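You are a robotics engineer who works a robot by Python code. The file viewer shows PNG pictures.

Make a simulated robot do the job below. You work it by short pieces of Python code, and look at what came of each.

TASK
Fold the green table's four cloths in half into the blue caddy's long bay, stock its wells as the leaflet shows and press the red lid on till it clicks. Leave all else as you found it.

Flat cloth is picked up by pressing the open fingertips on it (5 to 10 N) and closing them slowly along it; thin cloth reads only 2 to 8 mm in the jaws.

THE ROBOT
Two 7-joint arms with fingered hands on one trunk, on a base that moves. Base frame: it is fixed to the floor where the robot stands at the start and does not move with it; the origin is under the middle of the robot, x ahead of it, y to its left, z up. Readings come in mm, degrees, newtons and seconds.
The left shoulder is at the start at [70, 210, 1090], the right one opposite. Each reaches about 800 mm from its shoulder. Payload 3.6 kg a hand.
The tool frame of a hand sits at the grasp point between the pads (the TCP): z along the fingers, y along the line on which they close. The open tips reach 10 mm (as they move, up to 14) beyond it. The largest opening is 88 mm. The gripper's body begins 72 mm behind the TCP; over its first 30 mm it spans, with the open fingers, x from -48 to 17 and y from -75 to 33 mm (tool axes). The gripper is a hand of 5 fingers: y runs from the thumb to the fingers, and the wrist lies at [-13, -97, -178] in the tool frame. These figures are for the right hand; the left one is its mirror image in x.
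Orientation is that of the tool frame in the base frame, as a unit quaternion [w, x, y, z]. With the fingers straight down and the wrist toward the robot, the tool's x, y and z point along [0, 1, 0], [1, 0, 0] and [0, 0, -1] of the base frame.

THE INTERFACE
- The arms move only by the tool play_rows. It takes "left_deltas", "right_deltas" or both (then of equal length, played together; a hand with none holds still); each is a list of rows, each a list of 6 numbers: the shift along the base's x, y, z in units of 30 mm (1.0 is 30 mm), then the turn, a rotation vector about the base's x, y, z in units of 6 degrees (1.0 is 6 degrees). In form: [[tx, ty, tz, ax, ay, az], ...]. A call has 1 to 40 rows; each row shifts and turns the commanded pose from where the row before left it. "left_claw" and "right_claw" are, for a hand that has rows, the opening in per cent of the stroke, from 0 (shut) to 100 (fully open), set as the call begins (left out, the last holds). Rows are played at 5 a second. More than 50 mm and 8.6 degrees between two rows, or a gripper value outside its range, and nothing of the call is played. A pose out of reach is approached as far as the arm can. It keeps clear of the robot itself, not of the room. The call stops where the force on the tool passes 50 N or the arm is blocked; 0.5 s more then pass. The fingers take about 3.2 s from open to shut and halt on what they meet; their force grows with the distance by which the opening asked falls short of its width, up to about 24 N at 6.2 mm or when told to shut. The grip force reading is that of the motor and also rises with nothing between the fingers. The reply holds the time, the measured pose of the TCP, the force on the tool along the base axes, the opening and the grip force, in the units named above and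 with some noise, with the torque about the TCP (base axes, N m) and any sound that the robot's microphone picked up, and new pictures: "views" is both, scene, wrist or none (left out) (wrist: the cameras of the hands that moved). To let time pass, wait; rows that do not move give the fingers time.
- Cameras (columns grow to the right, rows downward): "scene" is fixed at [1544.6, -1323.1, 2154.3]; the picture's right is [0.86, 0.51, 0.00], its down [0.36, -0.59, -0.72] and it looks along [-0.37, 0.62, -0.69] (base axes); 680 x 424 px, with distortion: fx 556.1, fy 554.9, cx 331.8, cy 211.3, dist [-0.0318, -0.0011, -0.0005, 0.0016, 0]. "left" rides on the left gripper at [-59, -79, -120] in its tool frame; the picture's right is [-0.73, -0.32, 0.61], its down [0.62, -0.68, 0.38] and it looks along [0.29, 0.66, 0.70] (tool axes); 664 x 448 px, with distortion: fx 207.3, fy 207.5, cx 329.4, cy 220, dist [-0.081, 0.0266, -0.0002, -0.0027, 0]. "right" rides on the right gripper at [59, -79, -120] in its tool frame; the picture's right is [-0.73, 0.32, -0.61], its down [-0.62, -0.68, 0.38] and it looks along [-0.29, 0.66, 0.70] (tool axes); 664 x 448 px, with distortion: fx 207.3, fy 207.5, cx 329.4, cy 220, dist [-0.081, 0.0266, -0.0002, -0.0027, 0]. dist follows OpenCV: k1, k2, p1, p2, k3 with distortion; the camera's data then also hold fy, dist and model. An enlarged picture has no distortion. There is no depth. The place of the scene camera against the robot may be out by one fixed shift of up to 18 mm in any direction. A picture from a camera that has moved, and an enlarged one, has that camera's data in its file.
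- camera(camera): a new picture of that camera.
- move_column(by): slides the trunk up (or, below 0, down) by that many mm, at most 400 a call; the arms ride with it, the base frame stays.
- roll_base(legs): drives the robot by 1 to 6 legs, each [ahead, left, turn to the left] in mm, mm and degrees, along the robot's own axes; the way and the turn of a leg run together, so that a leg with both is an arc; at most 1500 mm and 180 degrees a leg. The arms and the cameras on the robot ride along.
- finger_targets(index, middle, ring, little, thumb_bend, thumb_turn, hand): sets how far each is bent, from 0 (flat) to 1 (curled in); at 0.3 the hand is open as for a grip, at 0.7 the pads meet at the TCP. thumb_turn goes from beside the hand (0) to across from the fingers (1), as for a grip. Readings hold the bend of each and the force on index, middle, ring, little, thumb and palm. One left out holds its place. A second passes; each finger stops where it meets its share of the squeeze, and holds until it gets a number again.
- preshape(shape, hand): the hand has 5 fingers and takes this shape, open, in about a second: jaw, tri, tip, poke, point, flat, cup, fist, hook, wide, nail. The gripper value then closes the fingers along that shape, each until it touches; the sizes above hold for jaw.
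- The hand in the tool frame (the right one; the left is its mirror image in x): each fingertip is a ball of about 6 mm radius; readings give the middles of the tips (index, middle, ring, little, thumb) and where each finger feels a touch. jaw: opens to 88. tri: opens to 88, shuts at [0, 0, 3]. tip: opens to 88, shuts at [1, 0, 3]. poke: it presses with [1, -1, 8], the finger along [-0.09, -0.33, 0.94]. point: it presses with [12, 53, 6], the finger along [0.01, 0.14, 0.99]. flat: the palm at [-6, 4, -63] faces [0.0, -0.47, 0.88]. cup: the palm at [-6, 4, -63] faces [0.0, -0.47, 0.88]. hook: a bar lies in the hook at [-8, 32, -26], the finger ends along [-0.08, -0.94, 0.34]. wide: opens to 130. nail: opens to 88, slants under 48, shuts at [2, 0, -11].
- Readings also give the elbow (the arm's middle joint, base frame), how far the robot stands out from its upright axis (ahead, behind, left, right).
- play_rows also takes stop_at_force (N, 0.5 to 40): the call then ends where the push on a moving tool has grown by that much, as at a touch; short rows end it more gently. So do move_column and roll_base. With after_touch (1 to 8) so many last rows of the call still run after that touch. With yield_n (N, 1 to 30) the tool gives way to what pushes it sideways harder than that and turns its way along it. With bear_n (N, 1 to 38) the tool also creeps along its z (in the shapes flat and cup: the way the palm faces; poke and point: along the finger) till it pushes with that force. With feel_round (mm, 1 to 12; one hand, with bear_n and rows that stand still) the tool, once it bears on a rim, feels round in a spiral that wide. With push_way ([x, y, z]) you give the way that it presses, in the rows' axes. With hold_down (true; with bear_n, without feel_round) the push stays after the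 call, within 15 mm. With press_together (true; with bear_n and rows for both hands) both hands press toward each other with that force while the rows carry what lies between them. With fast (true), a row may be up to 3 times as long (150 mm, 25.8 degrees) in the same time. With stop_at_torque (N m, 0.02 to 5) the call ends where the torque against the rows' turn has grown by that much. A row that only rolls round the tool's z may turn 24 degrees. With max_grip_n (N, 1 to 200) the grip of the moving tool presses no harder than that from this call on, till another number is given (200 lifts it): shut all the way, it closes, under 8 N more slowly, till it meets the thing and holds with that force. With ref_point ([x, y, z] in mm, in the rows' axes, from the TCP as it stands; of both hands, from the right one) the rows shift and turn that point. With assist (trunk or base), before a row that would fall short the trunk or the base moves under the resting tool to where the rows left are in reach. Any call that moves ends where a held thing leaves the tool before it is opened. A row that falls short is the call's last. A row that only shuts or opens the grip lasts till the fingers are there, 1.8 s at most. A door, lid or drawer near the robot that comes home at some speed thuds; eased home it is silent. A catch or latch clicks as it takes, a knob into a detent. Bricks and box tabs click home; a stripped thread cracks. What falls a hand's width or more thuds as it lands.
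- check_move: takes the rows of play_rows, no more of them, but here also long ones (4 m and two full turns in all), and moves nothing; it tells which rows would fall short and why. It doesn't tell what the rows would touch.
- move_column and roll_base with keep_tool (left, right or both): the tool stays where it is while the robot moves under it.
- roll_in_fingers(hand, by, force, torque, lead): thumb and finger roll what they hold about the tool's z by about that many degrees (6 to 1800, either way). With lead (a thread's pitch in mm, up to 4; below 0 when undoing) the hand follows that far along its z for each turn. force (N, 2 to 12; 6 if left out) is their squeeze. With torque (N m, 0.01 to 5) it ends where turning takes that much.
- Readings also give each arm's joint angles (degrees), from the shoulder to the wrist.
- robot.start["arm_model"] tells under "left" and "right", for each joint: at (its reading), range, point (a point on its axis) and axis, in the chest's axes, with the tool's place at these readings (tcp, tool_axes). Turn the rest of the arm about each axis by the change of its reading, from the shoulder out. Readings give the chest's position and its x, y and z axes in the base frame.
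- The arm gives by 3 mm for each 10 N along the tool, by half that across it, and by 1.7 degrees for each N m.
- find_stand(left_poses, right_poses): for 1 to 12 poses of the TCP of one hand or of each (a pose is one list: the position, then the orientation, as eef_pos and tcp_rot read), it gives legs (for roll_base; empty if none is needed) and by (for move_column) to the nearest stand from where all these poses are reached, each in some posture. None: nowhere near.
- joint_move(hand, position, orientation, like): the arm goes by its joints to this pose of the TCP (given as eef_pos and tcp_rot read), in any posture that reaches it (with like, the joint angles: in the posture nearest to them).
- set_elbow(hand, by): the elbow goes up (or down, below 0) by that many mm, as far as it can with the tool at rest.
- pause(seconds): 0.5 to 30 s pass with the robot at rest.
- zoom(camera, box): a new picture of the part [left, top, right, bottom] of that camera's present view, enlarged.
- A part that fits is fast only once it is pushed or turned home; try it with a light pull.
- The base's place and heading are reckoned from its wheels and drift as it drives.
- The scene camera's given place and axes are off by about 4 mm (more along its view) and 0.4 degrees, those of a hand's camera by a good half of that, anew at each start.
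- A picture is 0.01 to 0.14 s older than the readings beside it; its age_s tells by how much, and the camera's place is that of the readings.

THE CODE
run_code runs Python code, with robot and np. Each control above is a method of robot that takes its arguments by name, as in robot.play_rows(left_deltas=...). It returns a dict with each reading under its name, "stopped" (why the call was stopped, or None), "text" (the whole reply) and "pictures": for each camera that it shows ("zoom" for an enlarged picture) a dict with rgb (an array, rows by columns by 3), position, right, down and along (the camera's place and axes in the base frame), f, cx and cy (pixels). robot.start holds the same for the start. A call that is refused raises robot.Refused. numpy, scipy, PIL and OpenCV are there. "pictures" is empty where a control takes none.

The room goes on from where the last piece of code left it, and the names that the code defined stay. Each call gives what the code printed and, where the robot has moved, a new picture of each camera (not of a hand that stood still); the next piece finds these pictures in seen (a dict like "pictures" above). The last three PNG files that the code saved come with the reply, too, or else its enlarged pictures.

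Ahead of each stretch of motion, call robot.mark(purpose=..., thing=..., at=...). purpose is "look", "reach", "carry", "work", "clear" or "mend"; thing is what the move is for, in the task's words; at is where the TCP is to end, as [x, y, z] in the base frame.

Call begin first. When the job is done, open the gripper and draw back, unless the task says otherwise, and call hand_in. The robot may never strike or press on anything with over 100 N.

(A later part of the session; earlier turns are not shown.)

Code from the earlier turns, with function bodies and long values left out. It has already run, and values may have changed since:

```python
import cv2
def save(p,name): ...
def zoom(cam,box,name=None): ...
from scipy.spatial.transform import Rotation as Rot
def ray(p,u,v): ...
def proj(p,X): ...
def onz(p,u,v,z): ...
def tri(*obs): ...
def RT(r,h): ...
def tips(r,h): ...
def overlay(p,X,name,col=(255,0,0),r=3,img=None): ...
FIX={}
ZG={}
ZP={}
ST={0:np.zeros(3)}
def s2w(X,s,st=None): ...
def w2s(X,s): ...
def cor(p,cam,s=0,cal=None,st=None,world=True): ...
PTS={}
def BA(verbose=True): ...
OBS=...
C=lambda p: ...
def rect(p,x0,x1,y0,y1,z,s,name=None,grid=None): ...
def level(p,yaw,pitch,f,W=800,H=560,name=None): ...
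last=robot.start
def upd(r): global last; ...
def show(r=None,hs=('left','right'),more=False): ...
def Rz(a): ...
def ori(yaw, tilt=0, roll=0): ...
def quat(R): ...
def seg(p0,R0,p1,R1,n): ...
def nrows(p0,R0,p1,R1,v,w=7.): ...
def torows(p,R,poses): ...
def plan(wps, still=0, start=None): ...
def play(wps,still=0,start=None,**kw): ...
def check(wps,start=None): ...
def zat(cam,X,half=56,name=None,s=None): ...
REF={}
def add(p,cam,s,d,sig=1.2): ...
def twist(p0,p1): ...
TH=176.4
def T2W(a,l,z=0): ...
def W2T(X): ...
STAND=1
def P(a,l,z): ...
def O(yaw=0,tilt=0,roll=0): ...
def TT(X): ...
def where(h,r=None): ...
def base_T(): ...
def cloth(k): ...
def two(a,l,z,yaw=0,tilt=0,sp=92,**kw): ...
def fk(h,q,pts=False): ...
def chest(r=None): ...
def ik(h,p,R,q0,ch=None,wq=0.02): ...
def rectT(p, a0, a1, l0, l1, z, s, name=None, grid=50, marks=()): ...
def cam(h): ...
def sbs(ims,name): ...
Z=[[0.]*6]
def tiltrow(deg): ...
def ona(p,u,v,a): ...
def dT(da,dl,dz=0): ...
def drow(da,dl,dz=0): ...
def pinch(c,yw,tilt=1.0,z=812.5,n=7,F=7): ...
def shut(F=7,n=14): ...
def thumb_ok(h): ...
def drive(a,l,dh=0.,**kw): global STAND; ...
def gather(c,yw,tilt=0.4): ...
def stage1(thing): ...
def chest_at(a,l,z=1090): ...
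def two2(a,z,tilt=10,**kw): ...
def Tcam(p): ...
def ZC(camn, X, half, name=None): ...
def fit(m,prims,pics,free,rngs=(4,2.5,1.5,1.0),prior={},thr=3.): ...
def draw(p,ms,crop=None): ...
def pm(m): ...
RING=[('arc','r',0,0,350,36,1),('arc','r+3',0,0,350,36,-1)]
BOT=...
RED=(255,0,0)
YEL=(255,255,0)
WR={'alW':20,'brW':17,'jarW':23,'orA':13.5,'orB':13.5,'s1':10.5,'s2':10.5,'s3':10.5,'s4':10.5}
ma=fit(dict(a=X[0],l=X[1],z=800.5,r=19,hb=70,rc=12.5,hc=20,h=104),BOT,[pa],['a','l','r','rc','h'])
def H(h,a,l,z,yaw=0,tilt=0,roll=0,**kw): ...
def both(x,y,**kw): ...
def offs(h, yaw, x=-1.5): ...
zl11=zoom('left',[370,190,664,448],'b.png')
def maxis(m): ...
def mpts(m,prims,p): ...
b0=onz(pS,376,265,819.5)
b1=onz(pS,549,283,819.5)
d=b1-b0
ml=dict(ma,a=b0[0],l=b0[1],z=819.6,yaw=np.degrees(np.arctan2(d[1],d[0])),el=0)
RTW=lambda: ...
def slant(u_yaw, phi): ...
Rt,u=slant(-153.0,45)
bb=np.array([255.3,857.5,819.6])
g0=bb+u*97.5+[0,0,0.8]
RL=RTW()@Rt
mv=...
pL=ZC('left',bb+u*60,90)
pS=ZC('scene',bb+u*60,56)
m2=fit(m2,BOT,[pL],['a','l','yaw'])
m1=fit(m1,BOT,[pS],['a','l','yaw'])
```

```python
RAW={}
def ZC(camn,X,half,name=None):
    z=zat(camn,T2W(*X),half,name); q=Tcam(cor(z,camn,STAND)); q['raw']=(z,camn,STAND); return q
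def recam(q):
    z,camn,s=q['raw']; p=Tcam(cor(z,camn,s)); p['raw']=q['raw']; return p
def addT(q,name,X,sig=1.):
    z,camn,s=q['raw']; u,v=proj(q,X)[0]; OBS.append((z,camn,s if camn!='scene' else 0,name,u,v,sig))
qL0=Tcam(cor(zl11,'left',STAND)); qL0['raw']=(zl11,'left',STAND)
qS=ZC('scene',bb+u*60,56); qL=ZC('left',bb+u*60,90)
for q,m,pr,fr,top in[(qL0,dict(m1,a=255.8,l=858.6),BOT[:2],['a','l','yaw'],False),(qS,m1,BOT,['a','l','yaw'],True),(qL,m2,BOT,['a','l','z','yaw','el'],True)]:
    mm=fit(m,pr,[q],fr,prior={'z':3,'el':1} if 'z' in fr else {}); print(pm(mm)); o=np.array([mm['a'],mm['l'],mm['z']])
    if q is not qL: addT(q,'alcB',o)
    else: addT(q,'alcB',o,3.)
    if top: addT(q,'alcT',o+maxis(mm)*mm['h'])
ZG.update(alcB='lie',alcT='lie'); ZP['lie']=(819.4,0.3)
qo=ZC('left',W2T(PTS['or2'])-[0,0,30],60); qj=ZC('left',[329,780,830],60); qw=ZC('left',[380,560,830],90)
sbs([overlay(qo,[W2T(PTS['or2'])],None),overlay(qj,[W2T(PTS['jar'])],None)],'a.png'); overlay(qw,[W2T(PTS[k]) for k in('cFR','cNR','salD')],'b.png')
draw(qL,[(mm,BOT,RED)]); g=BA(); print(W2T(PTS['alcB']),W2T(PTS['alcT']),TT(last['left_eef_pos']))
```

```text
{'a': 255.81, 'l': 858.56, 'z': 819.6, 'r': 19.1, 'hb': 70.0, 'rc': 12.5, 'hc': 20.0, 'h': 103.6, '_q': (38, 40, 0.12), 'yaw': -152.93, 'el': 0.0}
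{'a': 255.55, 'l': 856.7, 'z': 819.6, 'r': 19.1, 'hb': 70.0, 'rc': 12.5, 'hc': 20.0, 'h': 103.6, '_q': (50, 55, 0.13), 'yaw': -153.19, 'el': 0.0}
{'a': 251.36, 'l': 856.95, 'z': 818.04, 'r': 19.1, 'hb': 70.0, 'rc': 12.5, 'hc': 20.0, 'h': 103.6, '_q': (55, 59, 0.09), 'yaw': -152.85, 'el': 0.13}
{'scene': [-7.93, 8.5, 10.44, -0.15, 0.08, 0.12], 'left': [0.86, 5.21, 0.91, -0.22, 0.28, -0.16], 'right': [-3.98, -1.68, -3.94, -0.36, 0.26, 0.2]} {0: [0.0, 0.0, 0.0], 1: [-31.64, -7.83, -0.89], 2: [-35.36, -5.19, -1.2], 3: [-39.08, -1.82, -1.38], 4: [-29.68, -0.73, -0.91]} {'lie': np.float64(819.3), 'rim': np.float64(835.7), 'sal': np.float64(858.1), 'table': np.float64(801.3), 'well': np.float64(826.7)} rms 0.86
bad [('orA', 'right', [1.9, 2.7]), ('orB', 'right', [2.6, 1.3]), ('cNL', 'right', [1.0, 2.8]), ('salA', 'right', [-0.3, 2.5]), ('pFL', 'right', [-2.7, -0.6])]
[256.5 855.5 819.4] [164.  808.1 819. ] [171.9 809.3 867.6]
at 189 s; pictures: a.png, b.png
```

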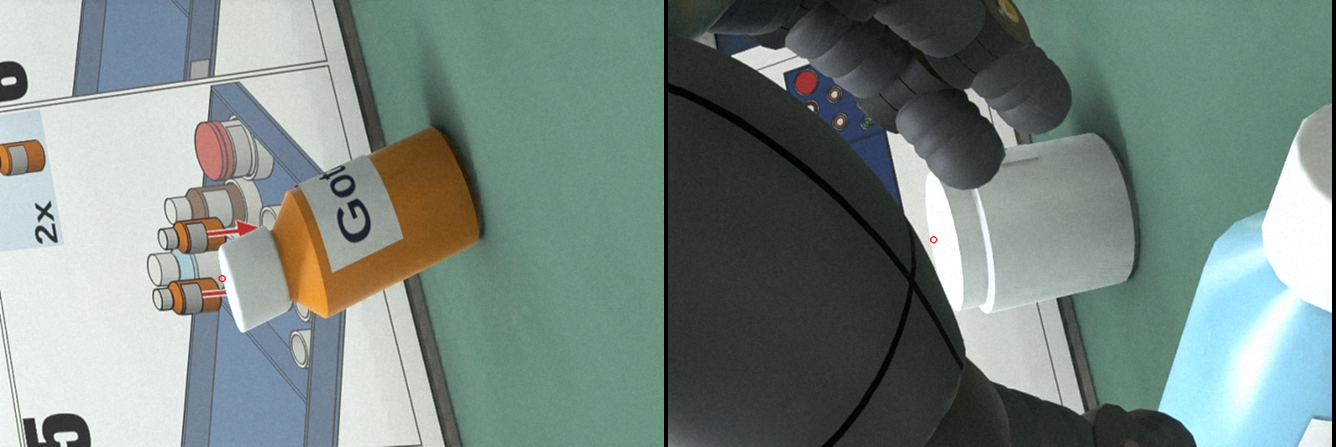

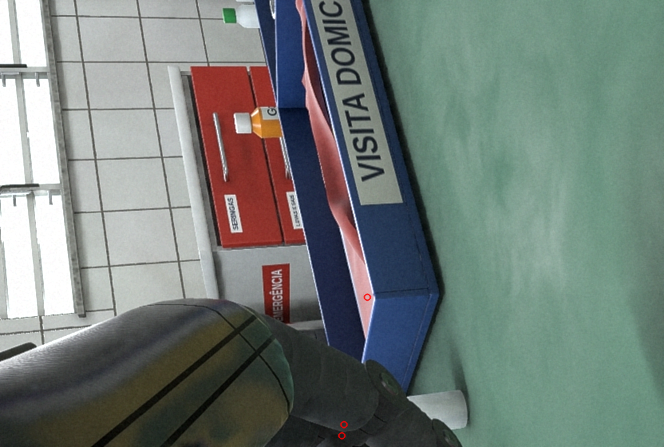

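```python
def balls(p,X,col,im,r=6):
    for x in X:
        d=x-p['position']; d/=np.linalg.norm(d); e1=np.cross(d,[.3,.2,1]);e1/=np.linalg.norm(e1);e2=np.cross(d,e1)
        t=np.radians(np.arange(0,360,12)); uv=proj(p,x+r*(np.cos(t)[:,None]*e1+np.sin(t)[:,None]*e2))
        cv2.polylines(im,[np.round(uv*8).astype(np.int32)],True,col,1,cv2.LINE_AA,3)
    return im
def bright(p,gm=.55): return np.ascontiguousarray((255*(p['rgb']/255.)**gm).astype('uint8'))
ims=[];FZ={}
for h,box in(('left',[270,195,390,315]),('right',[274,195,394,320])):
    z=zoom(h,box); FZ[h]=(z,tips(last,h)); im=bright(z); X=tips(last,h)[[0,1,4]]
    balls(z,X,RED,im); balls(cor(z,h,STAND,world=False),X,YEL,im); ims.append(im)
sbs(ims,'a.png')
ims=[]
for h in('left','right'):
    q=ZC('scene',TT(last[h+'_eef_pos']),56); im=bright(q,.7); balls(q,[TT(x) for x in tips(last,h)],YEL,im); ims.append(im); FZ[h+'S']=q
sbs(ims,'b.png')
```

```text
at 189 s; pictures: a.png, b.png
```

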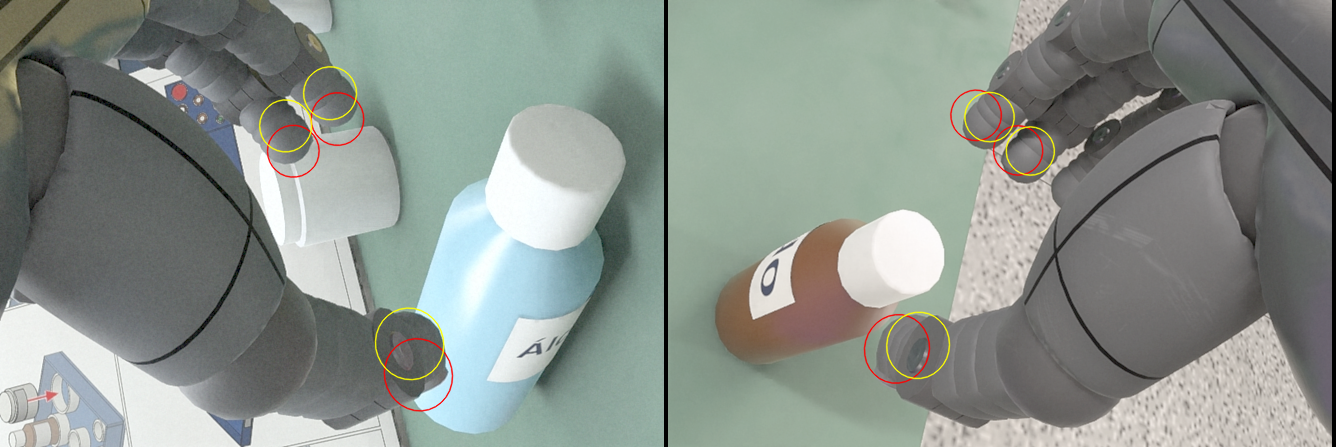

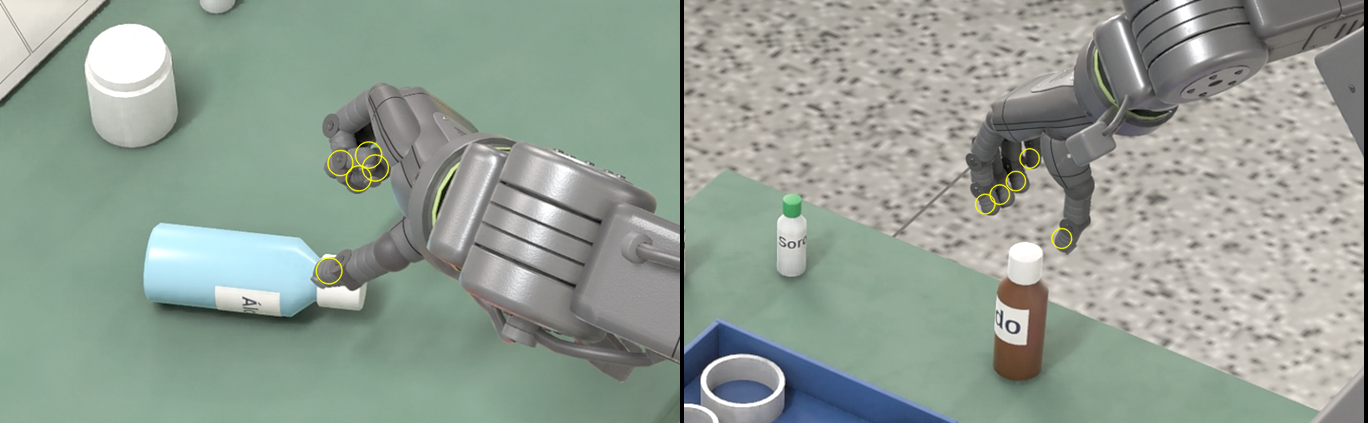

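```python
for h,uvs in(('left',[(333,101),(287,137)]),('right',[(986-668,122),(1026-668,159)])):
    z,X=FZ[h]
    for i,uv in enumerate(uvs):
        n=f'tip{h}{i}'; FIX[n]=(STAND,X[i]); OBS.append((z,h,STAND,n,*uv,1.5))
g=BA(); B,Tp=W2T(PTS['alcB']),W2T(PTS['alcT']); print(B,Tp,TT(last['left_eef_pos']))
qL=recam(qL); mm=fit(dict(m1,a=B[0],l=B[1],z=819.4),BOT,[qL],['a','l','yaw']); print(pm(mm))
mm2=fit(mm,BOT,[qL],['a','l','z','yaw']); print(pm(mm2))
```

```text
{'scene': [-5.47, 6.44, 6.96, -0.23, 0.05, 0.11], 'left': [0.36, 3.35, 1.55, -0.27, 0.27, -0.18], 'right': [-2.99, -3.08, -2.89, -0.37, 0.26, 0.19]} {0: [0.0, 0.0, 0.0], 1: [-28.15, -8.45, -0.89], 2: [-31.75, -7.19, -1.3], 3: [-35.88, -3.27, -1.43], 4: [-26.21, -2.23, -0.97]} {'lie': np.float64(819.2), 'rim': np.float64(836.2), 'sal': np.float64(858.6), 'table': np.float64(801.5), 'well': np.float64(827.2)} rms 0.9
bad [('cNL', 'left', [-1.2, 2.6]), ('orA', 'right', [2.0, 2.7]), ('orB', 'right', [2.7, 1.4]), ('cNL', 'right', [1.0, 2.9]), ('salA', 'right', [-0.2, 2.7]), ('salB', 'right', [-0.0, 2.5]), ('pFL', 'right', [-2.7, -0.5]), ('tipleft1', 'left', [0.2, -2.7])]
[255.2 855.8 819.3] [162.4 807.  818.3] [168.8 810.3 867.6]
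{'a': 252.49, 'l': 854.49, 'z': 819.4, 'r': 19.1, 'hb': 70.0, 'rc': 12.5, 'hc': 20.0, 'h': 103.6, '_q': (54, 57, 0.09), 'yaw': -152.78, 'el': 0.0}
{'a': 252.49, 'l': 854.48, 'z': 819.4, 'r': 19.1, 'hb': 70.0, 'rc': 12.5, 'hc': 20.0, 'h': 103.6, '_q': (53, 57, 0.1), 'yaw': -152.79, 'el': 0.0}
at 189 s; pictures: none, as the robot has not moved
```

```python
Rt,u=slant(-152.8,45); RL=RTW()@Rt; bb=np.array([253.3,855.,819.5]); g0=bb+u*96.5+[0,0,2.]
robot.mark(purpose='mend',thing='alcohol bottle',at=P(*g0).round().tolist())
r=play([dict(left=(P(g0[0],g0[1],835),RL),v=12),dict(left=(P(*g0),RL),v=7)]); show(hs=['left']); print(TT(last['left_eef_pos']),g0)
r=upd(robot.play_rows(left_deltas=Z*7,left_claw=0,max_grip_n=15)); show(hs=['left'],more=True)
qL=ZC('left',bb+u*70,90); qS=ZC('scene',bb+u*60,56)
mm=fit(dict(mm,a=bb[0],l=bb[1]),BOT,[qL],['a','l','yaw']); print(pm(mm))
sbs([draw(qS,[(mm,BOT,RED)]),draw(qL,[(mm,BOT,RED)])],'a.png')
```

```text
t 190.9 stopped None base [1315.3, -107.3, 175.6] chest z 1086.5
  left [994.7, -544.6, 821.4] [-0.377, -0.196, 0.901, -0.081] F [-0.4, 0.4, 5.0] open 45.4 gf 0.1 ff [0.1, 0.1, 0.0, 0.0, 0.1, 0.0]
[166.8 810.9 821.4] [167.5 810.9 821.5]
t 194.4 stopped None base [1315.3, -107.3, 175.6] chest z 1086.5
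  left [994.1, -544.6, 820.8] [-0.376, -0.2, 0.901, -0.083] F [0.0, 0.1, 4.4] open 17.3 gf 14.8 ff [9.0, 5.6, 0.0, 0.0, 14.4, 0.0]
    joints [99.5, 139.0, -120.8, 128.5, 111.0, -28.9, -111.2] elbow [1422.0, -549.0, 1036.0] T [-0.11, -0.46, 0.0] tips [[-7.0, 12.8, 2.9], [8.2, 13.3, 3.0], [21.0, -3.8, -54.6], [31.3, -4.6, -59.5], [-0.4, -18.0, 2.5]]
{'a': 253.97, 'l': 856.74, 'z': 819.4, 'r': 19.1, 'hb': 70.0, 'rc': 12.5, 'hc': 20.0, 'h': 103.6, '_q': (50, 54, 0.15), 'yaw': -152.38, 'el': 0.0}
at 194 s; pictures: scene, left, a.png
```

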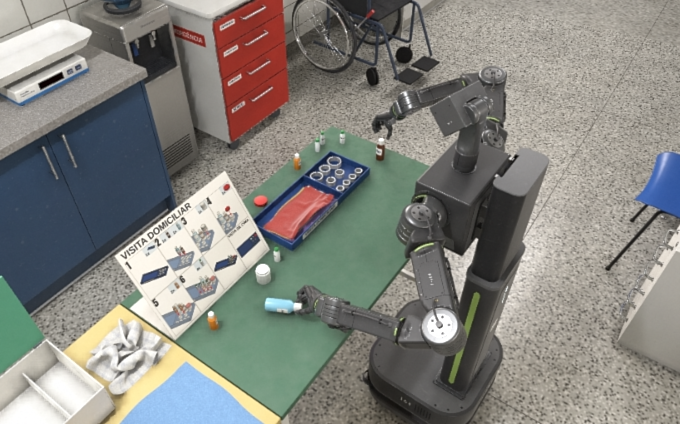

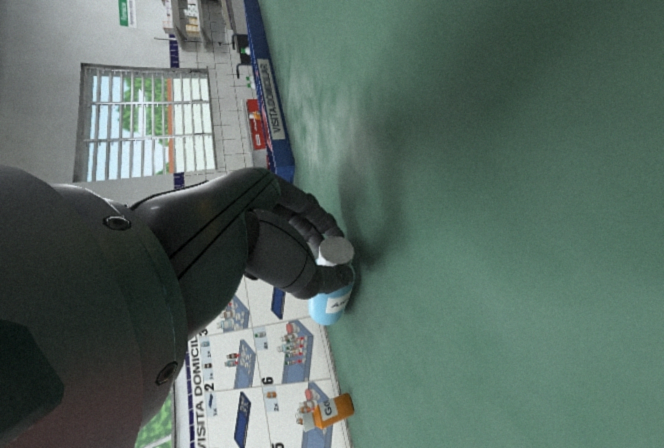

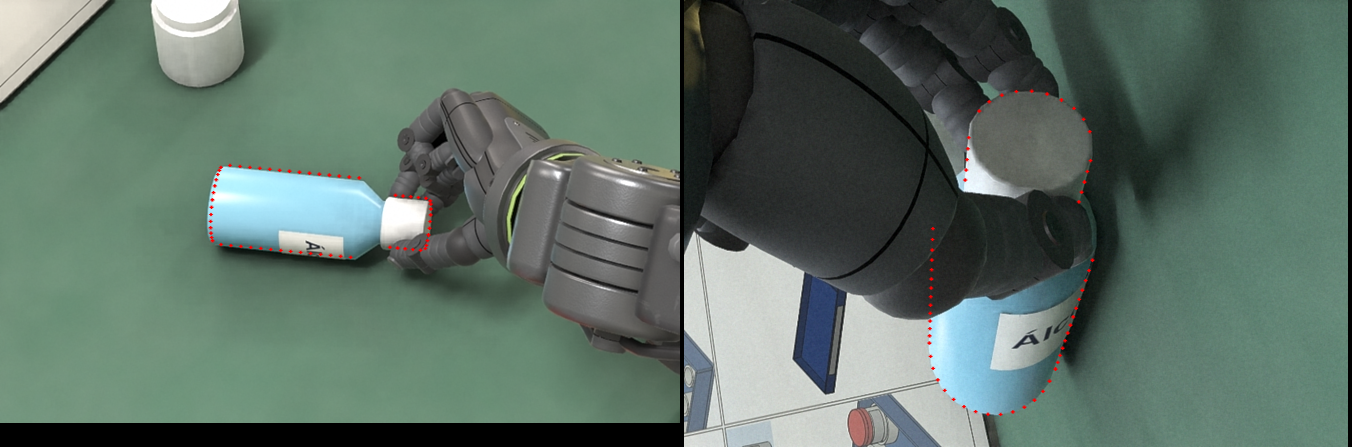

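```python
def inhand(h,m):
    R,t=RT(last,h); o=P(m['a'],m['l'],m['z']); ax=RTW()@maxis(m); return R.T@(o-t),R.T@ax
def slerp(R0,R1,s): return Rot.from_rotvec(Rot.from_matrix(R1@R0.T).as_rotvec()*s).as_matrix()@R0
def upright(R,axt):
    v=R@axt; w=np.cross(v,[0,0,1.]); n=np.linalg.norm(w); return Rot.from_rotvec(w/max(n,1e-9)*np.arctan2(n,v[2])).as_matrix()@R
ob,oa=inhand('left',mm); print(ob,oa*100)
R0_=RT(last,'left')[0]
def wells():
    q=Tcam(C(REF['wells'])); o={}
    for k in WR:
        X=W2T(PTS[k]); o[k]=fit(dict(a=X[0],l=X[1],z=827.2,r=WR[k]),RING,[q],['a','l'],(2,1,.8))
    return o
WL=wells(); print({k:(round(v['a'],1),round(v['l'],1)) for k,v in WL.items()})
for dy in(45,60):
    R1_=Rz(dy)@upright(R0_,oa); tg=P(WL['alW']['a'],WL['alW']['l'],850)-R1_@ob
    mv=[dict(left=(P(168,808,850),slerp(R0_,R1_,.08)),v=10),dict(left=(P(200,730,945),slerp(R0_,R1_,.45)),v=20,w=5),dict(left=(P(280,610,990),slerp(R0_,R1_,.8)),v=20,w=5),dict(left=(P(390,430,985),R1_),v=28,w=5),dict(left=(tg,R1_),v=25)]
    print(dy,len(plan(mv)['left_deltas'])); r=robot.check_move(**plan(mv)); print(r['text'][:300]); print(ik('left',tg,R1_,[80,30,-85,90,70,-40,70]))
```

```text
[67.9 -0.4 70.6] [-70.3  -0.  -71.1]
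{'alW': (np.float64(464.6), np.float64(310.3)), 'brW': (np.float64(464.1), np.float64(257.4)), 'jarW': (np.float64(459.8), np.float64(202.0)), 'orA': (np.float64(408.1), np.float64(244.0)), 'orB': (np.float64(408.5), np.float64(298.9)), 's1': (np.float64(354.7), np.float64(197.5)), 's2': (np.float64(355.1), np.float64(237.6)), 's3': (np.float64(355.4), np.float64(277.5)), 's4': (np.float64(355.7), np.float64(317.4))}
45 33
every row is in reach
left fingertips at the last pose, as now bent (base frame): [[711.0, -22.0, 951.0], [706.0, -32.0, 941.0], [705.0, -84.0, 973.0], [701.0, -94.0, 969.0], [737.0, -37.0, 947.0]]
(array([ 79. ,  29.7, -77.3,  84.2,  86.7, -41.1,  50.2]), np.float64(0.010214973329650793))
60 33
every row is in reach
left fingertips at the last pose, as now bent (base frame): [[709.0, -25.0, 951.0], [707.0, -35.0, 941.0], [719.0, -86.0, 973.0], [718.0, -97.0, 969.0], [738.0, -33.0, 947.0]]
(array([ 80.4,  31.5, -80.8,  94.4,  59.8, -43.1,  86.1]), np.float64(0.00680351654177706))
at 194 s; pictures: scene
```

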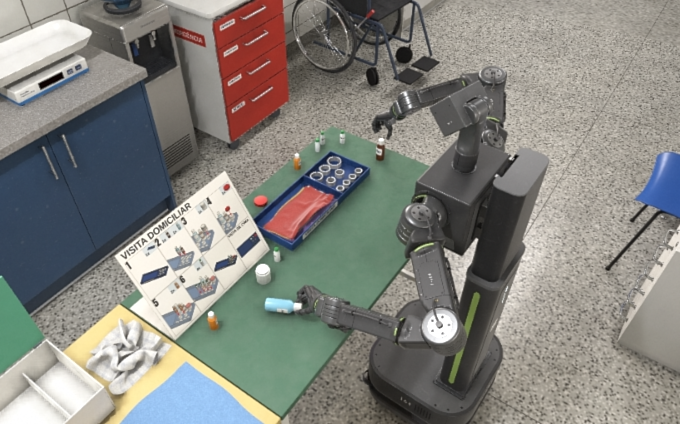

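```python
R1_=Rz(45)@upright(R0_,oa); tg=P(WL['alW']['a'],WL['alW']['l'],850)-R1_@ob
mv=[dict(left=(P(168,808,850),slerp(R0_,R1_,.08)),v=10),dict(left=(P(200,730,950),slerp(R0_,R1_,.45)),v=20,w=5),dict(left=(P(280,610,1000),slerp(R0_,R1_,.8)),v=20,w=5),dict(left=(P(410,400,990),R1_),v=28,w=5)]
robot.mark(purpose='carry',thing='alcohol bottle',at=tg.round().tolist())
r=play(mv); show(hs=['left'],more=True)
def objpose(h,ob,oa,m):
    R,t=RT(last,h); o=TT(R@ob+t); ax=RTW().T@R@oa; m={k:v for k,v in m.items() if k not in('yaw','el')}
    m.update(a=o[0],l=o[1],z=o[2],ta=np.degrees(np.arctan2(ax[0],ax[2])),tl=np.degrees(np.arctan2(ax[1],ax[2]))); return m
m=objpose('left',ob,oa,mm); print(pm(m)); X=[m['a'],m['l'],m['z']+50]
qL=ZC('left',X,80); qS=ZC('scene',X,56); qR=ZC('right',X,120)
sbs([draw(qS,[(m,BOT,RED)]),draw(qL,[(m,BOT,RED)])],'a.png'); sbs([draw(qR,[(m,BOT,RED)])],'b.png')
```

```text
t 200.7 stopped None base [1315.3, -107.3, 175.6] chest z 1087.3
  left [770.4, -123.0, 989.9] [0.311, -0.53, 0.758, 0.218] F [1.4, -1.4, -2.1] open 15.1 gf 14.6 ff [8.9, 6.3, 0.1, 0.0, 14.2, 0.1]
    joints [75.0, 48.3, -66.4, 104.4, 89.0, -48.8, 51.6] elbow [994.0, -507.0, 1041.0] T [0.18, 0.18, 0.16] tips [[-8.2, 12.0, 3.7], [5.6, 14.6, 2.5], [20.6, -3.1, -55.5], [31.3, -4.6, -59.5], [1.9, -17.6, 1.8]]
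{'a': 409.45, 'l': 398.88, 'z': 891.95, 'r': 19.1, 'hb': 70.0, 'rc': 12.5, 'hc': 20.0, 'h': 103.6, '_q': (50, 54, 0.15), 'ta': -0.07, 'tl': -0.04}
at 201 s; pictures: scene, left, a.png, b.png
```

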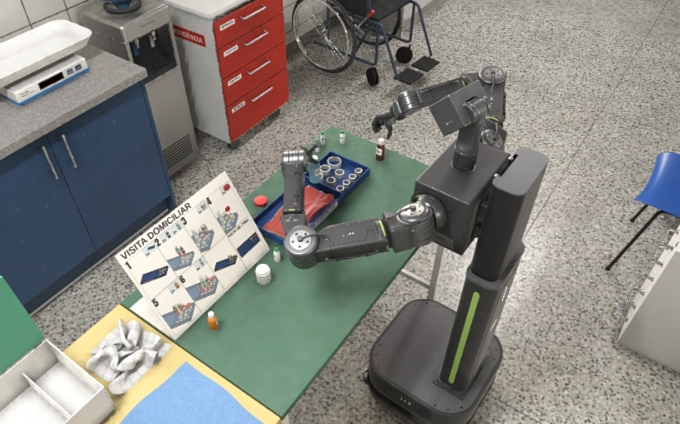

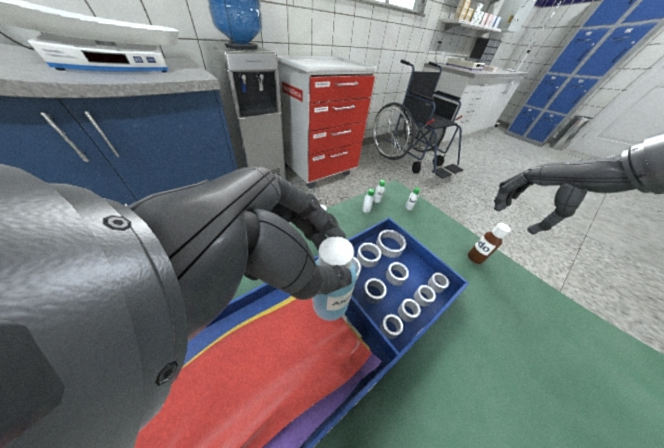

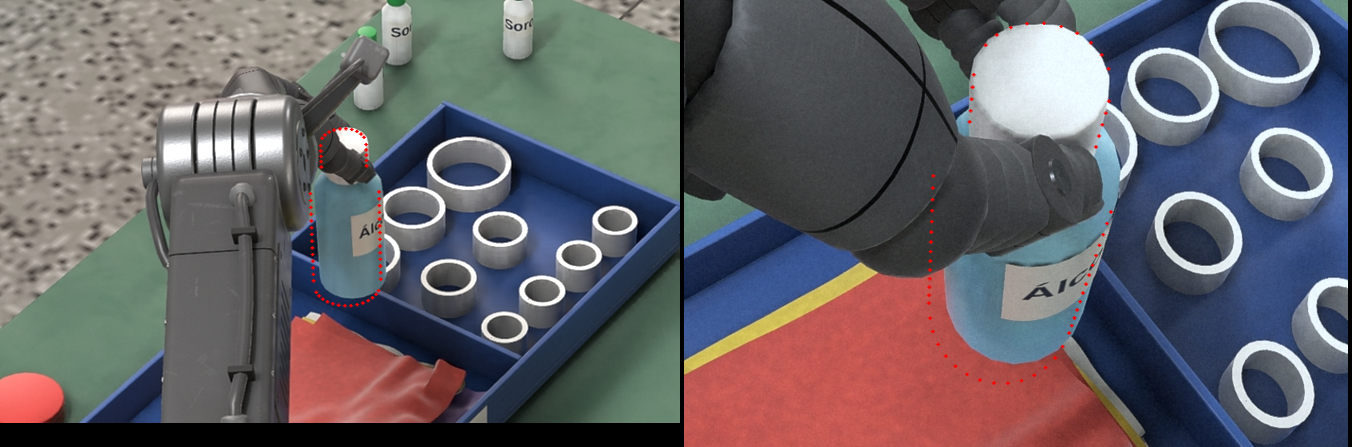

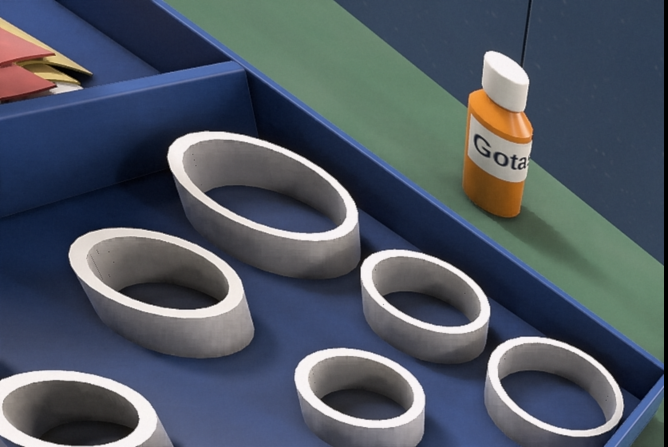

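```python
F5=['a','l','z','ta','tl']
m_=dict(m,a=m['a']+5,l=m['l']-5,ta=-3,tl=3)
mL=fit(m_,BOT,[qL],F5,(6,4,2.5,1.5,1),prior={'z':1.5}); mS=fit(mL,BOT[:2]+BOT[3:],[qS],['a','l','ta','tl'],(3,2,1.5,1),prior={'ta':1,'tl':1}); mB=fit(mL,BOT,[qL,qS],F5,(2.5,1.5,1))
print(pm(mL),pm(mS),pm(mB),sep='\n')
sbs([draw(qS,[(mS,BOT,RED)]),draw(qL,[(mL,BOT,RED)])],'a.png')
qW=ZC('left',[410,260,827],90)
for k in WL:
    w1=fit(WL[k],RING,[qW],['a','l'],(3,2,1,.8)); w2=fit(WL[k],RING,[qR],['a','l'],(3,2,1,.8)); print(k,[round(w[x]-WL[k][x],2) for w in(w1,w2) for x in 'al'],w1['_q'],w2['_q'])
print([TT(x) for x in tips(last,'left')[[0,1,4]]])
```

```text
{'a': 410.95, 'l': 392.94, 'z': 893.49, 'r': 19.1, 'hb': 70.0, 'rc': 12.5, 'hc': 20.0, 'h': 103.6, '_q': (55, 56, 0.08), 'ta': -1.43, 'tl': 4.2}
{'a': 410.29, 'l': 391.97, 'z': 893.49, 'r': 19.1, 'hb': 70.0, 'rc': 12.5, 'hc': 20.0, 'h': 103.6, '_q': (46, 52, 0.09), 'ta': -1.77, 'tl': 4.22}
{'a': 410.73, 'l': 392.95, 'z': 893.92, 'r': 19.1, 'hb': 70.0, 'rc': 12.5, 'hc': 20.0, 'h': 103.6, '_q': (72, 110, 0.21), 'ta': -1.44, 'tl': 4.35}
alW [np.float64(0.17), np.float64(1.64), np.float64(0.9), np.float64(-2.16)] (24, 28, 0.11) (72, 72, 0.07)
brW [np.float64(0.3), np.float64(1.83), np.float64(0.88), np.float64(-1.77)] (72, 72, 0.12) (72, 72, 0.1)
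jarW [np.float64(0.3), np.float64(2.2), np.float64(0.85), np.float64(-1.25)] (72, 72, 0.13) (71, 72, 0.1)
orA [np.float64(0.62), np.float64(1.59), np.float64(1.25), np.float64(-1.66)] (72, 72, 0.1) (72, 72, 0.09)
orB [np.float64(0.61), np.float64(1.31), np.float64(1.34), np.float64(-2.13)] (72, 72, 0.11) (72, 72, 0.06)
numpy/_core/fromnumeric.py:3860: RuntimeWarning: Mean of empty slice.
  return _methods._mean(a, axis=axis, dtype=dtype,
numpy/_core/_methods.py:144: RuntimeWarning: invalid value encountered in scalar divide
  ret = ret.dtype.type(ret / rcount)
s1 [np.float64(0.94), np.float64(1.66), np.float64(0.0), np.float64(0.0)] (72, 72, 0.1) (0, 0, nan)
s2 [np.float64(0.83), np.float64(1.32), np.float64(0.0), np.float64(0.0)] (72, 72, 0.09) (0, 0, nan)
s3 [np.float64(0.84), np.float64(1.14), np.float64(1.71), np.float64(-1.99)] (72, 72, 0.09) (48, 48, 0.06)
s4 [np.float64(0.81), np.float64(0.97), np.float64(0.0), np.float64(0.0)] (72, 72, 0.06) (0, 0, nan)
[array([419.1, 388.4, 993. ]), array([424.8, 397.8, 984.2]), array([393.4, 405.4, 987.3])]
at 201 s; pictures: a.png
```

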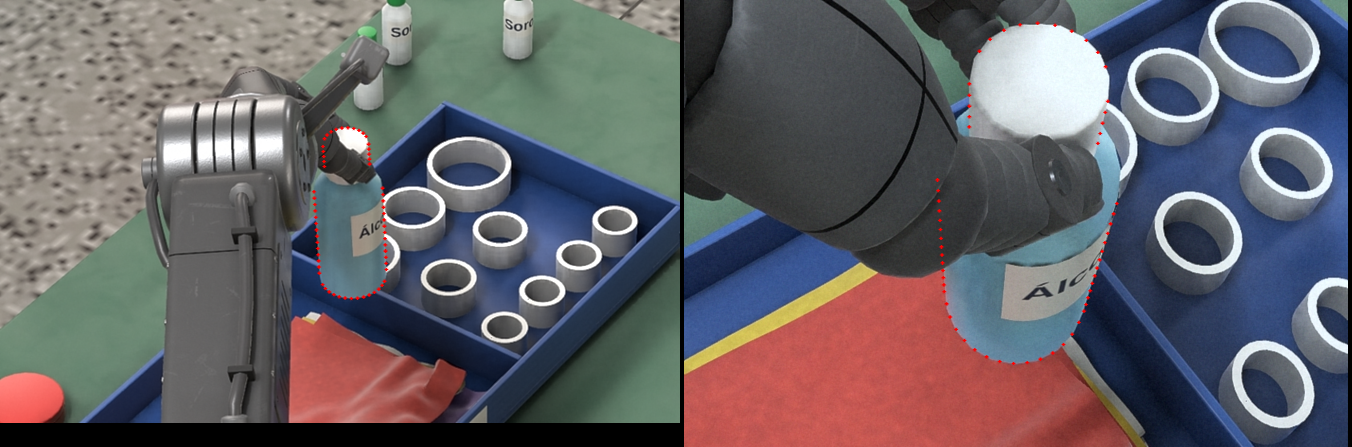

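```python
ob,oa=inhand('left',mL); R1_=upright(RT(last,'left')[0],oa)
def objat(h,a,l,z,R,ob,**kw): return {h:(P(a,l,z)-R@ob,R),**kw}
wa,wl=WL['alW']['a']+.3,WL['alW']['l']+1.6
robot.mark(purpose='carry',thing='alcohol bottle',at=objat('left',wa,wl,807,R1_,ob)['left'][0].round().tolist())
r=play([objat('left',wa,wl,862,R1_,ob,v=24),objat('left',wa,wl,834,R1_,ob,v=10)]); show(hs=['left'],more=True)
def look(h,ob,oa,m,prims,wk,cams,half={'left':80,'right':80,'scene':56},zprior=.7):
    m=objpose(h,ob,oa,m); ims=[];out={}
    for cn in cams:
        q=ZC(cn,[m['a'],m['l'],m['z']+m['h']*.3],half[cn])
        pr={'z':zprior} if cn==h else {'z':.3,'ta':.5,'tl':.5}
        mm=fit(m,prims,[q],F5,(3,2,1.3,.9),prior=pr); w=fit(WL[wk],RING,[q],['a','l'],(3,2,1,.7))
        out[cn]=(mm,w,q); print(cn,'obj',[round(float(mm[k]),2) for k in F5],mm['_q'],'well',round(w['a'],2),round(w['l'],2),w['_q'],'well-obj',round(w['a']-mm['a'],2),round(w['l']-mm['l'],2))
        ims.append(draw(q,[(mm,prims,RED),(w,RING,YEL)]))
    sbs(ims[:2],'a.png')
    if len(ims)>2: sbs(ims[2:],'b.png')
    return out
o=look('left',ob,oa,mL,BOT,'alW',['left','scene','right'])
```

```text
t 202.9 stopped None base [1315.3, -107.3, 175.5] chest z 1087.5
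  left [718.5, -31.5, 930.8] [0.301, -0.542, 0.762, 0.185] F [2.0, -1.0, -2.0] open 17.3 gf 15.3 ff [10.7, 4.9, 0.0, 0.0, 14.1, 0.0]
    joints [75.7, 28.0, -72.9, 83.7, 81.8, -47.5, 50.4] elbow [944.0, -411.0, 1026.0] T [0.15, 0.22, 0.24] tips [[-6.9, 11.9, 2.7], [7.9, 13.2, 3.1], [20.6, -3.1, -55.5], [31.3, -4.6, -59.5], [-0.6, -18.5, 1.5]]
left obj [459.75, 310.51, 834.24, 3.24, 0.03] (44, 51, 0.13) well 465.16 310.65 (32, 36, 0.08) well-obj 5.41 0.13
scene obj [460.11, 308.84, 834.16, 2.37, 0.25] (52, 63, 0.13) well 464.57 309.99 (42, 47, 0.14) well-obj 4.46 1.15
right obj [462.13, 309.76, 834.01, 0.27, -1.55] (36, 37, 0.09) well 465.23 308.05 (45, 45, 0.05) well-obj 3.1 -1.71
at 203 s; pictures: scene, left, a.png, b.png
```

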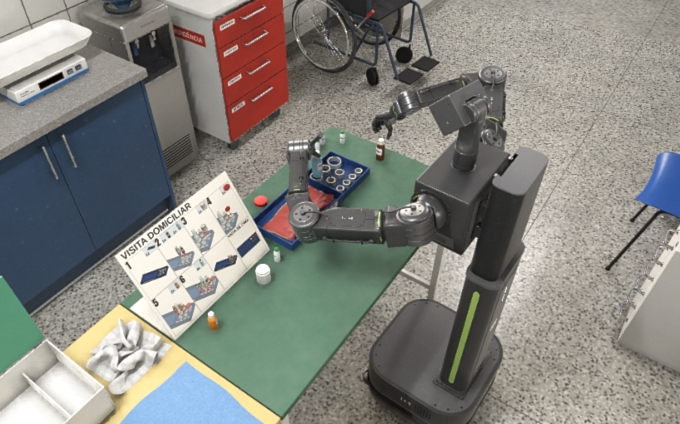

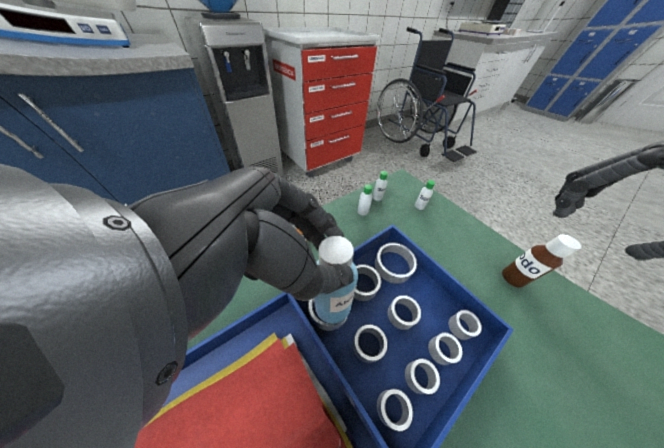

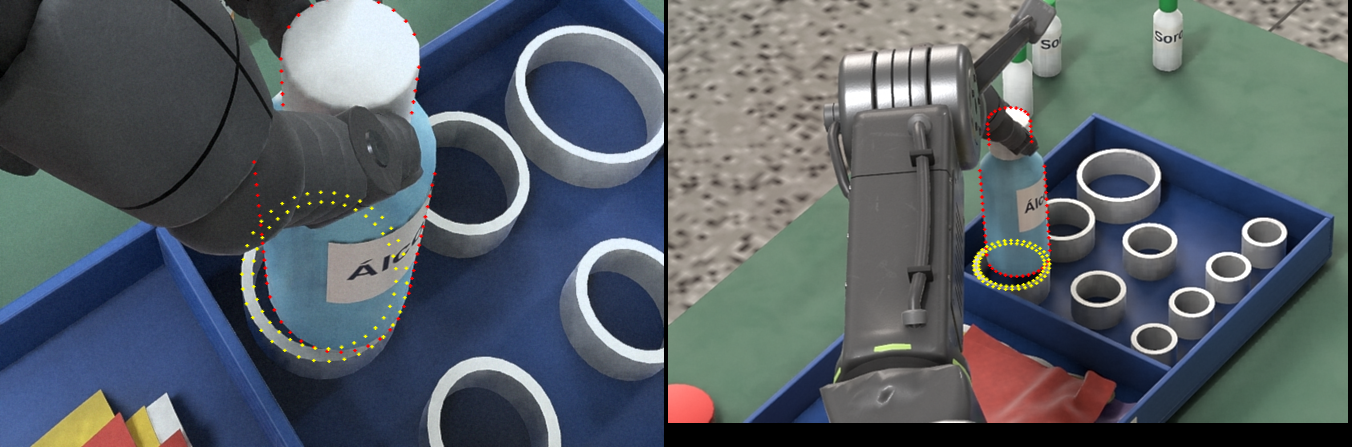

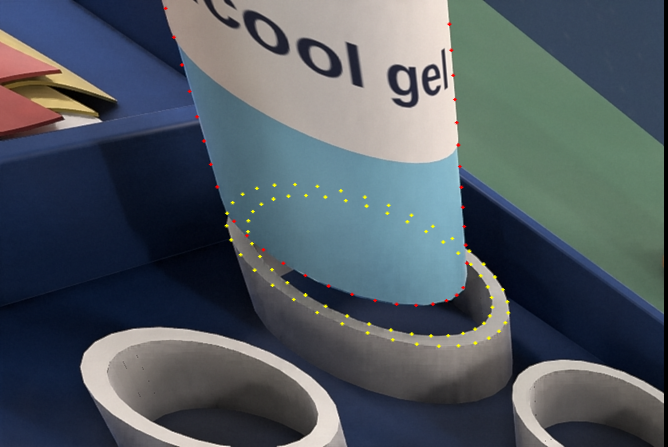

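```python
def joint(o,prims,wk,h,use=None):
    qs=[]
    for cn,(mm,w,q) in o.items():
        if use and cn not in use: continue
        q2=dict(q); q2['position']=q['position']+[WL[wk]['a']-w['a'],WL[wk]['l']-w['l'],0]; qs.append(q2)
    mm,w,_=o[h]; m0=dict(mm,a=mm['a']+WL[wk]['a']-w['a'],l=mm['l']+WL[wk]['l']-w['l'])
    mj=fit(m0,prims,qs,F5,(2,1.3,.9),prior={'z':1.5}); d=np.array([WL[wk]['a']-mj['a'],WL[wk]['l']-mj['l']])
    print('joint',[round(float(mj[k]),2) for k in F5],mj['_q'],'well-obj',d.round(2).tolist()); return mj,d,qs
mj,d,qs=joint(o,BOT,'alW','left'); joint(o,BOT,'alW','left',['left','scene']);joint(o,BOT,'alW','left',['left','right']);
sbs([draw(q,[(mj,BOT,RED)]) for q in (qs[0],qs[2])],'a.png')
```

```text
joint [459.27, 310.19, 835.48, 2.69, 0.4] (120, 144, 0.16) well-obj [5.32, 0.08]
joint [459.34, 310.04, 835.18, 2.76, 0.38] (97, 113, 0.15) well-obj [5.25, 0.23]
joint [459.37, 310.17, 835.59, 2.64, 0.44] (81, 85, 0.11) well-obj [5.22, 0.1]
at 203 s; pictures: a.png
```

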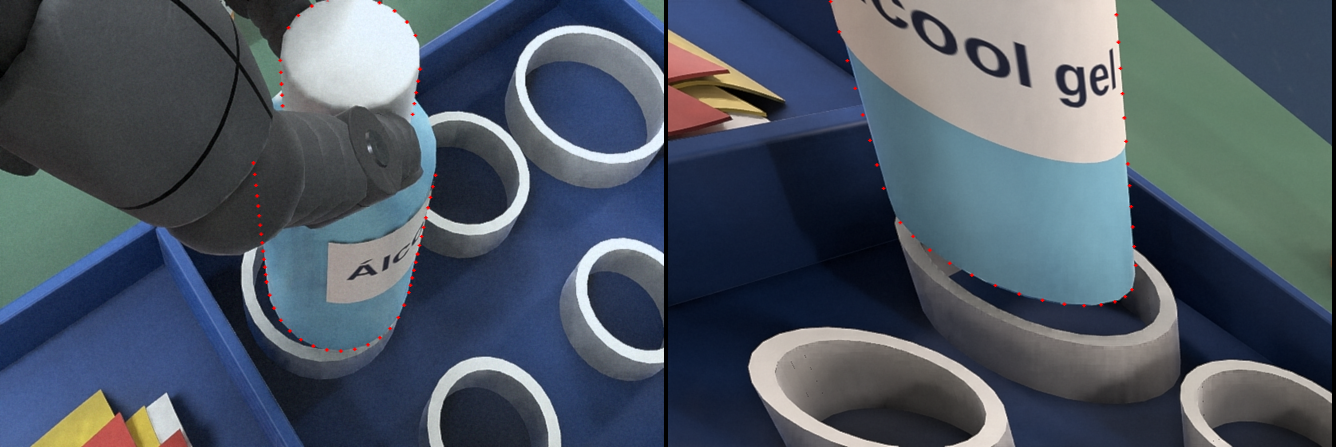

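```python
ob,oa=inhand('left',mj); R1_=upright(RT(last,'left')[0],oa); wa,wl=WL['alW']['a'],WL['alW']['l']
r=play([objat('left',wa,wl,830.5,R1_,ob,n=3)]); show(hs=['left'],more=True)
o=look('left',ob,oa,mj,BOT,'alW',['left','scene','right']); mj,d,qs=joint(o,BOT,'alW','left')
```

```text
t 204.5 stopped None base [1315.3, -107.3, 175.6] chest z 1087.5
  left [717.6, -31.7, 925.9] [0.281, -0.539, 0.769, 0.196] F [1.4, -1.2, -2.0] open 17.3 gf 14.8 ff [10.7, 5.0, 0.0, 0.0, 14.1, 0.0]
    joints [75.1, 28.5, -73.5, 85.1, 78.7, -45.6, 51.1] elbow [946.0, -413.0, 1023.0] T [0.16, 0.2, 0.18] tips [[-6.9, 11.9, 2.7], [7.9, 13.2, 3.1], [20.6, -3.1, -55.5], [31.3, -4.6, -59.5], [-0.6, -18.5, 1.5]]
left obj [463.52, 312.34, 829.84, 1.38, -0.84] (43, 50, 0.13) well 465.36 310.73 (49, 52, 0.08) well-obj 1.85 -1.6
scene obj [464.13, 311.12, 830.37, 0.06, -0.28] (55, 62, 0.13) well 464.43 310.1 (43, 51, 0.14) well-obj 0.29 -1.02
right obj [467.4, 310.52, 828.22, 0.03, -0.33] (34, 39, 0.08) well 465.47 308.07 (47, 47, 0.05) well-obj -1.92 -2.45
joint [464.43, 311.14, 830.33, 0.12, -0.23] (118, 145, 0.13) well-obj [0.16, -0.87]
at 205 s; pictures: scene, left, a.png, b.png
```

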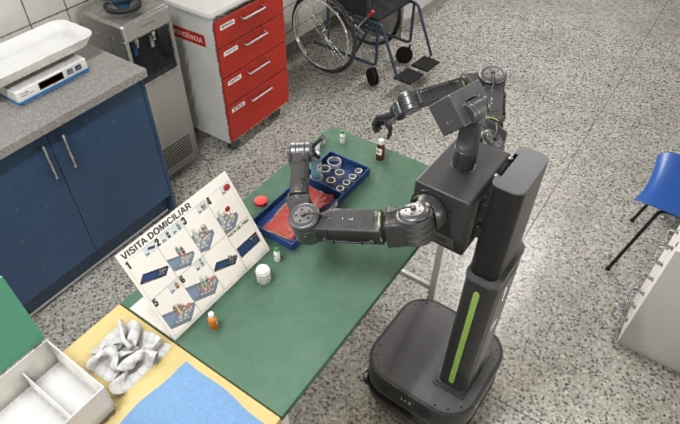

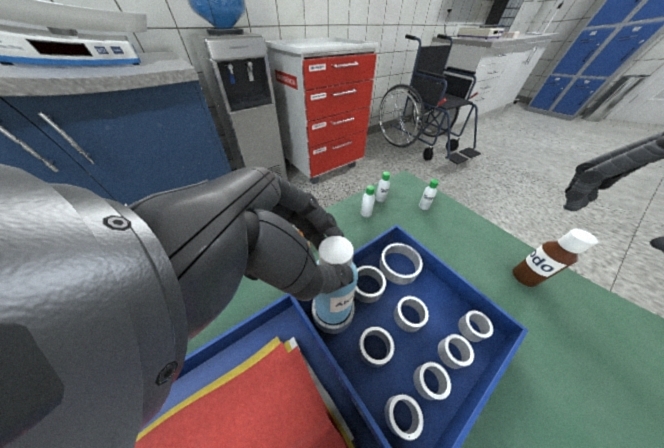

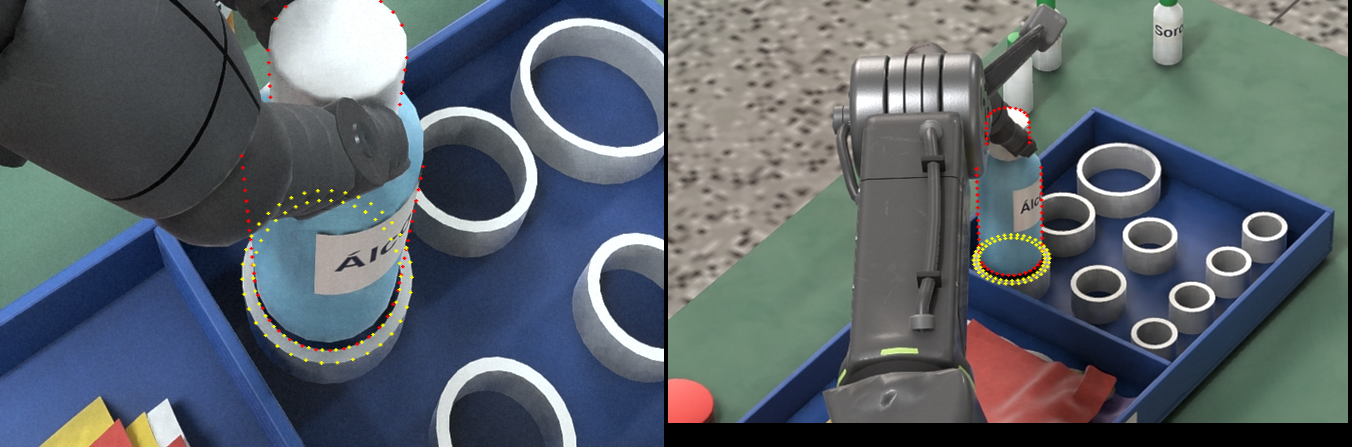

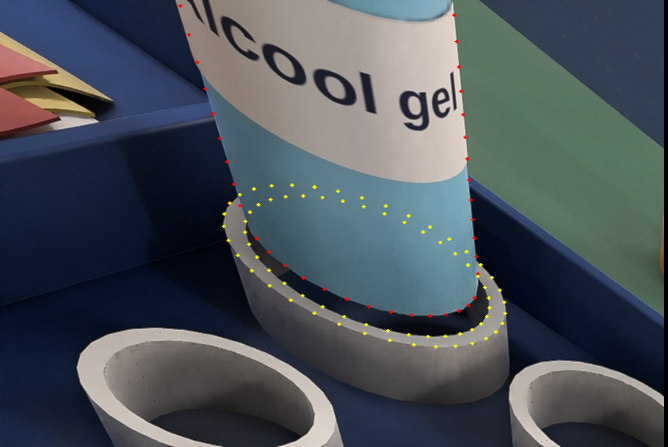

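```python
def insert(h,d,depth,F=5):
    z0=last[h+'_eef_pos'][2]; n=int(np.ceil(depth/4.5))
    rows=[drow(d[0],d[1],-0.8)]+[drow(0,0,-(depth-.8)/n)]*n
    r=upd(robot.play_rows(**{h+'_deltas':rows},stop_at_force=F)); show(hs=[h],more=True); print('went down',round(z0-last[h+'_eef_pos'][2],1)); return r
r=insert('left',[0.1,-0.7],26)
print(pm(objpose('left',*inhand('left',mj),mj)) if False else '')
qR=ZC('right',[464,310,840],120,'a.png'); qL=ZC('left',[464,310,845],80,'b.png')
```

```text
t 206.7 stopped stopped in row 7 (left hand): the force on the tool changed by as much as was asked; the commanded pose now lies on the row's line, as far along as the tool got base [1315.3, -107.3, 175.6] chest z 1087.4
  left [717.2, -31.6, 905.0] [0.281, -0.538, 0.77, 0.196] F [1.5, -1.5, 0.0] open 16.9 gf 15.2 ff [9.8, 4.5, 0.0, 0.0, 13.9, 0.1]
    joints [72.8, 28.3, -73.7, 84.3, 77.6, -43.9, 50.0] elbow [948.0, -412.0, 1012.0] T [0.16, 0.15, 0.18] tips [[-9.7, 11.7, 3.3], [7.9, 13.2, 3.1], [20.6, -3.1, -55.5], [31.3, -4.6, -59.5], [-1.6, -18.0, 2.2]]
went down 20.9
at 207 s; pictures: scene, left, a.png, b.png
```

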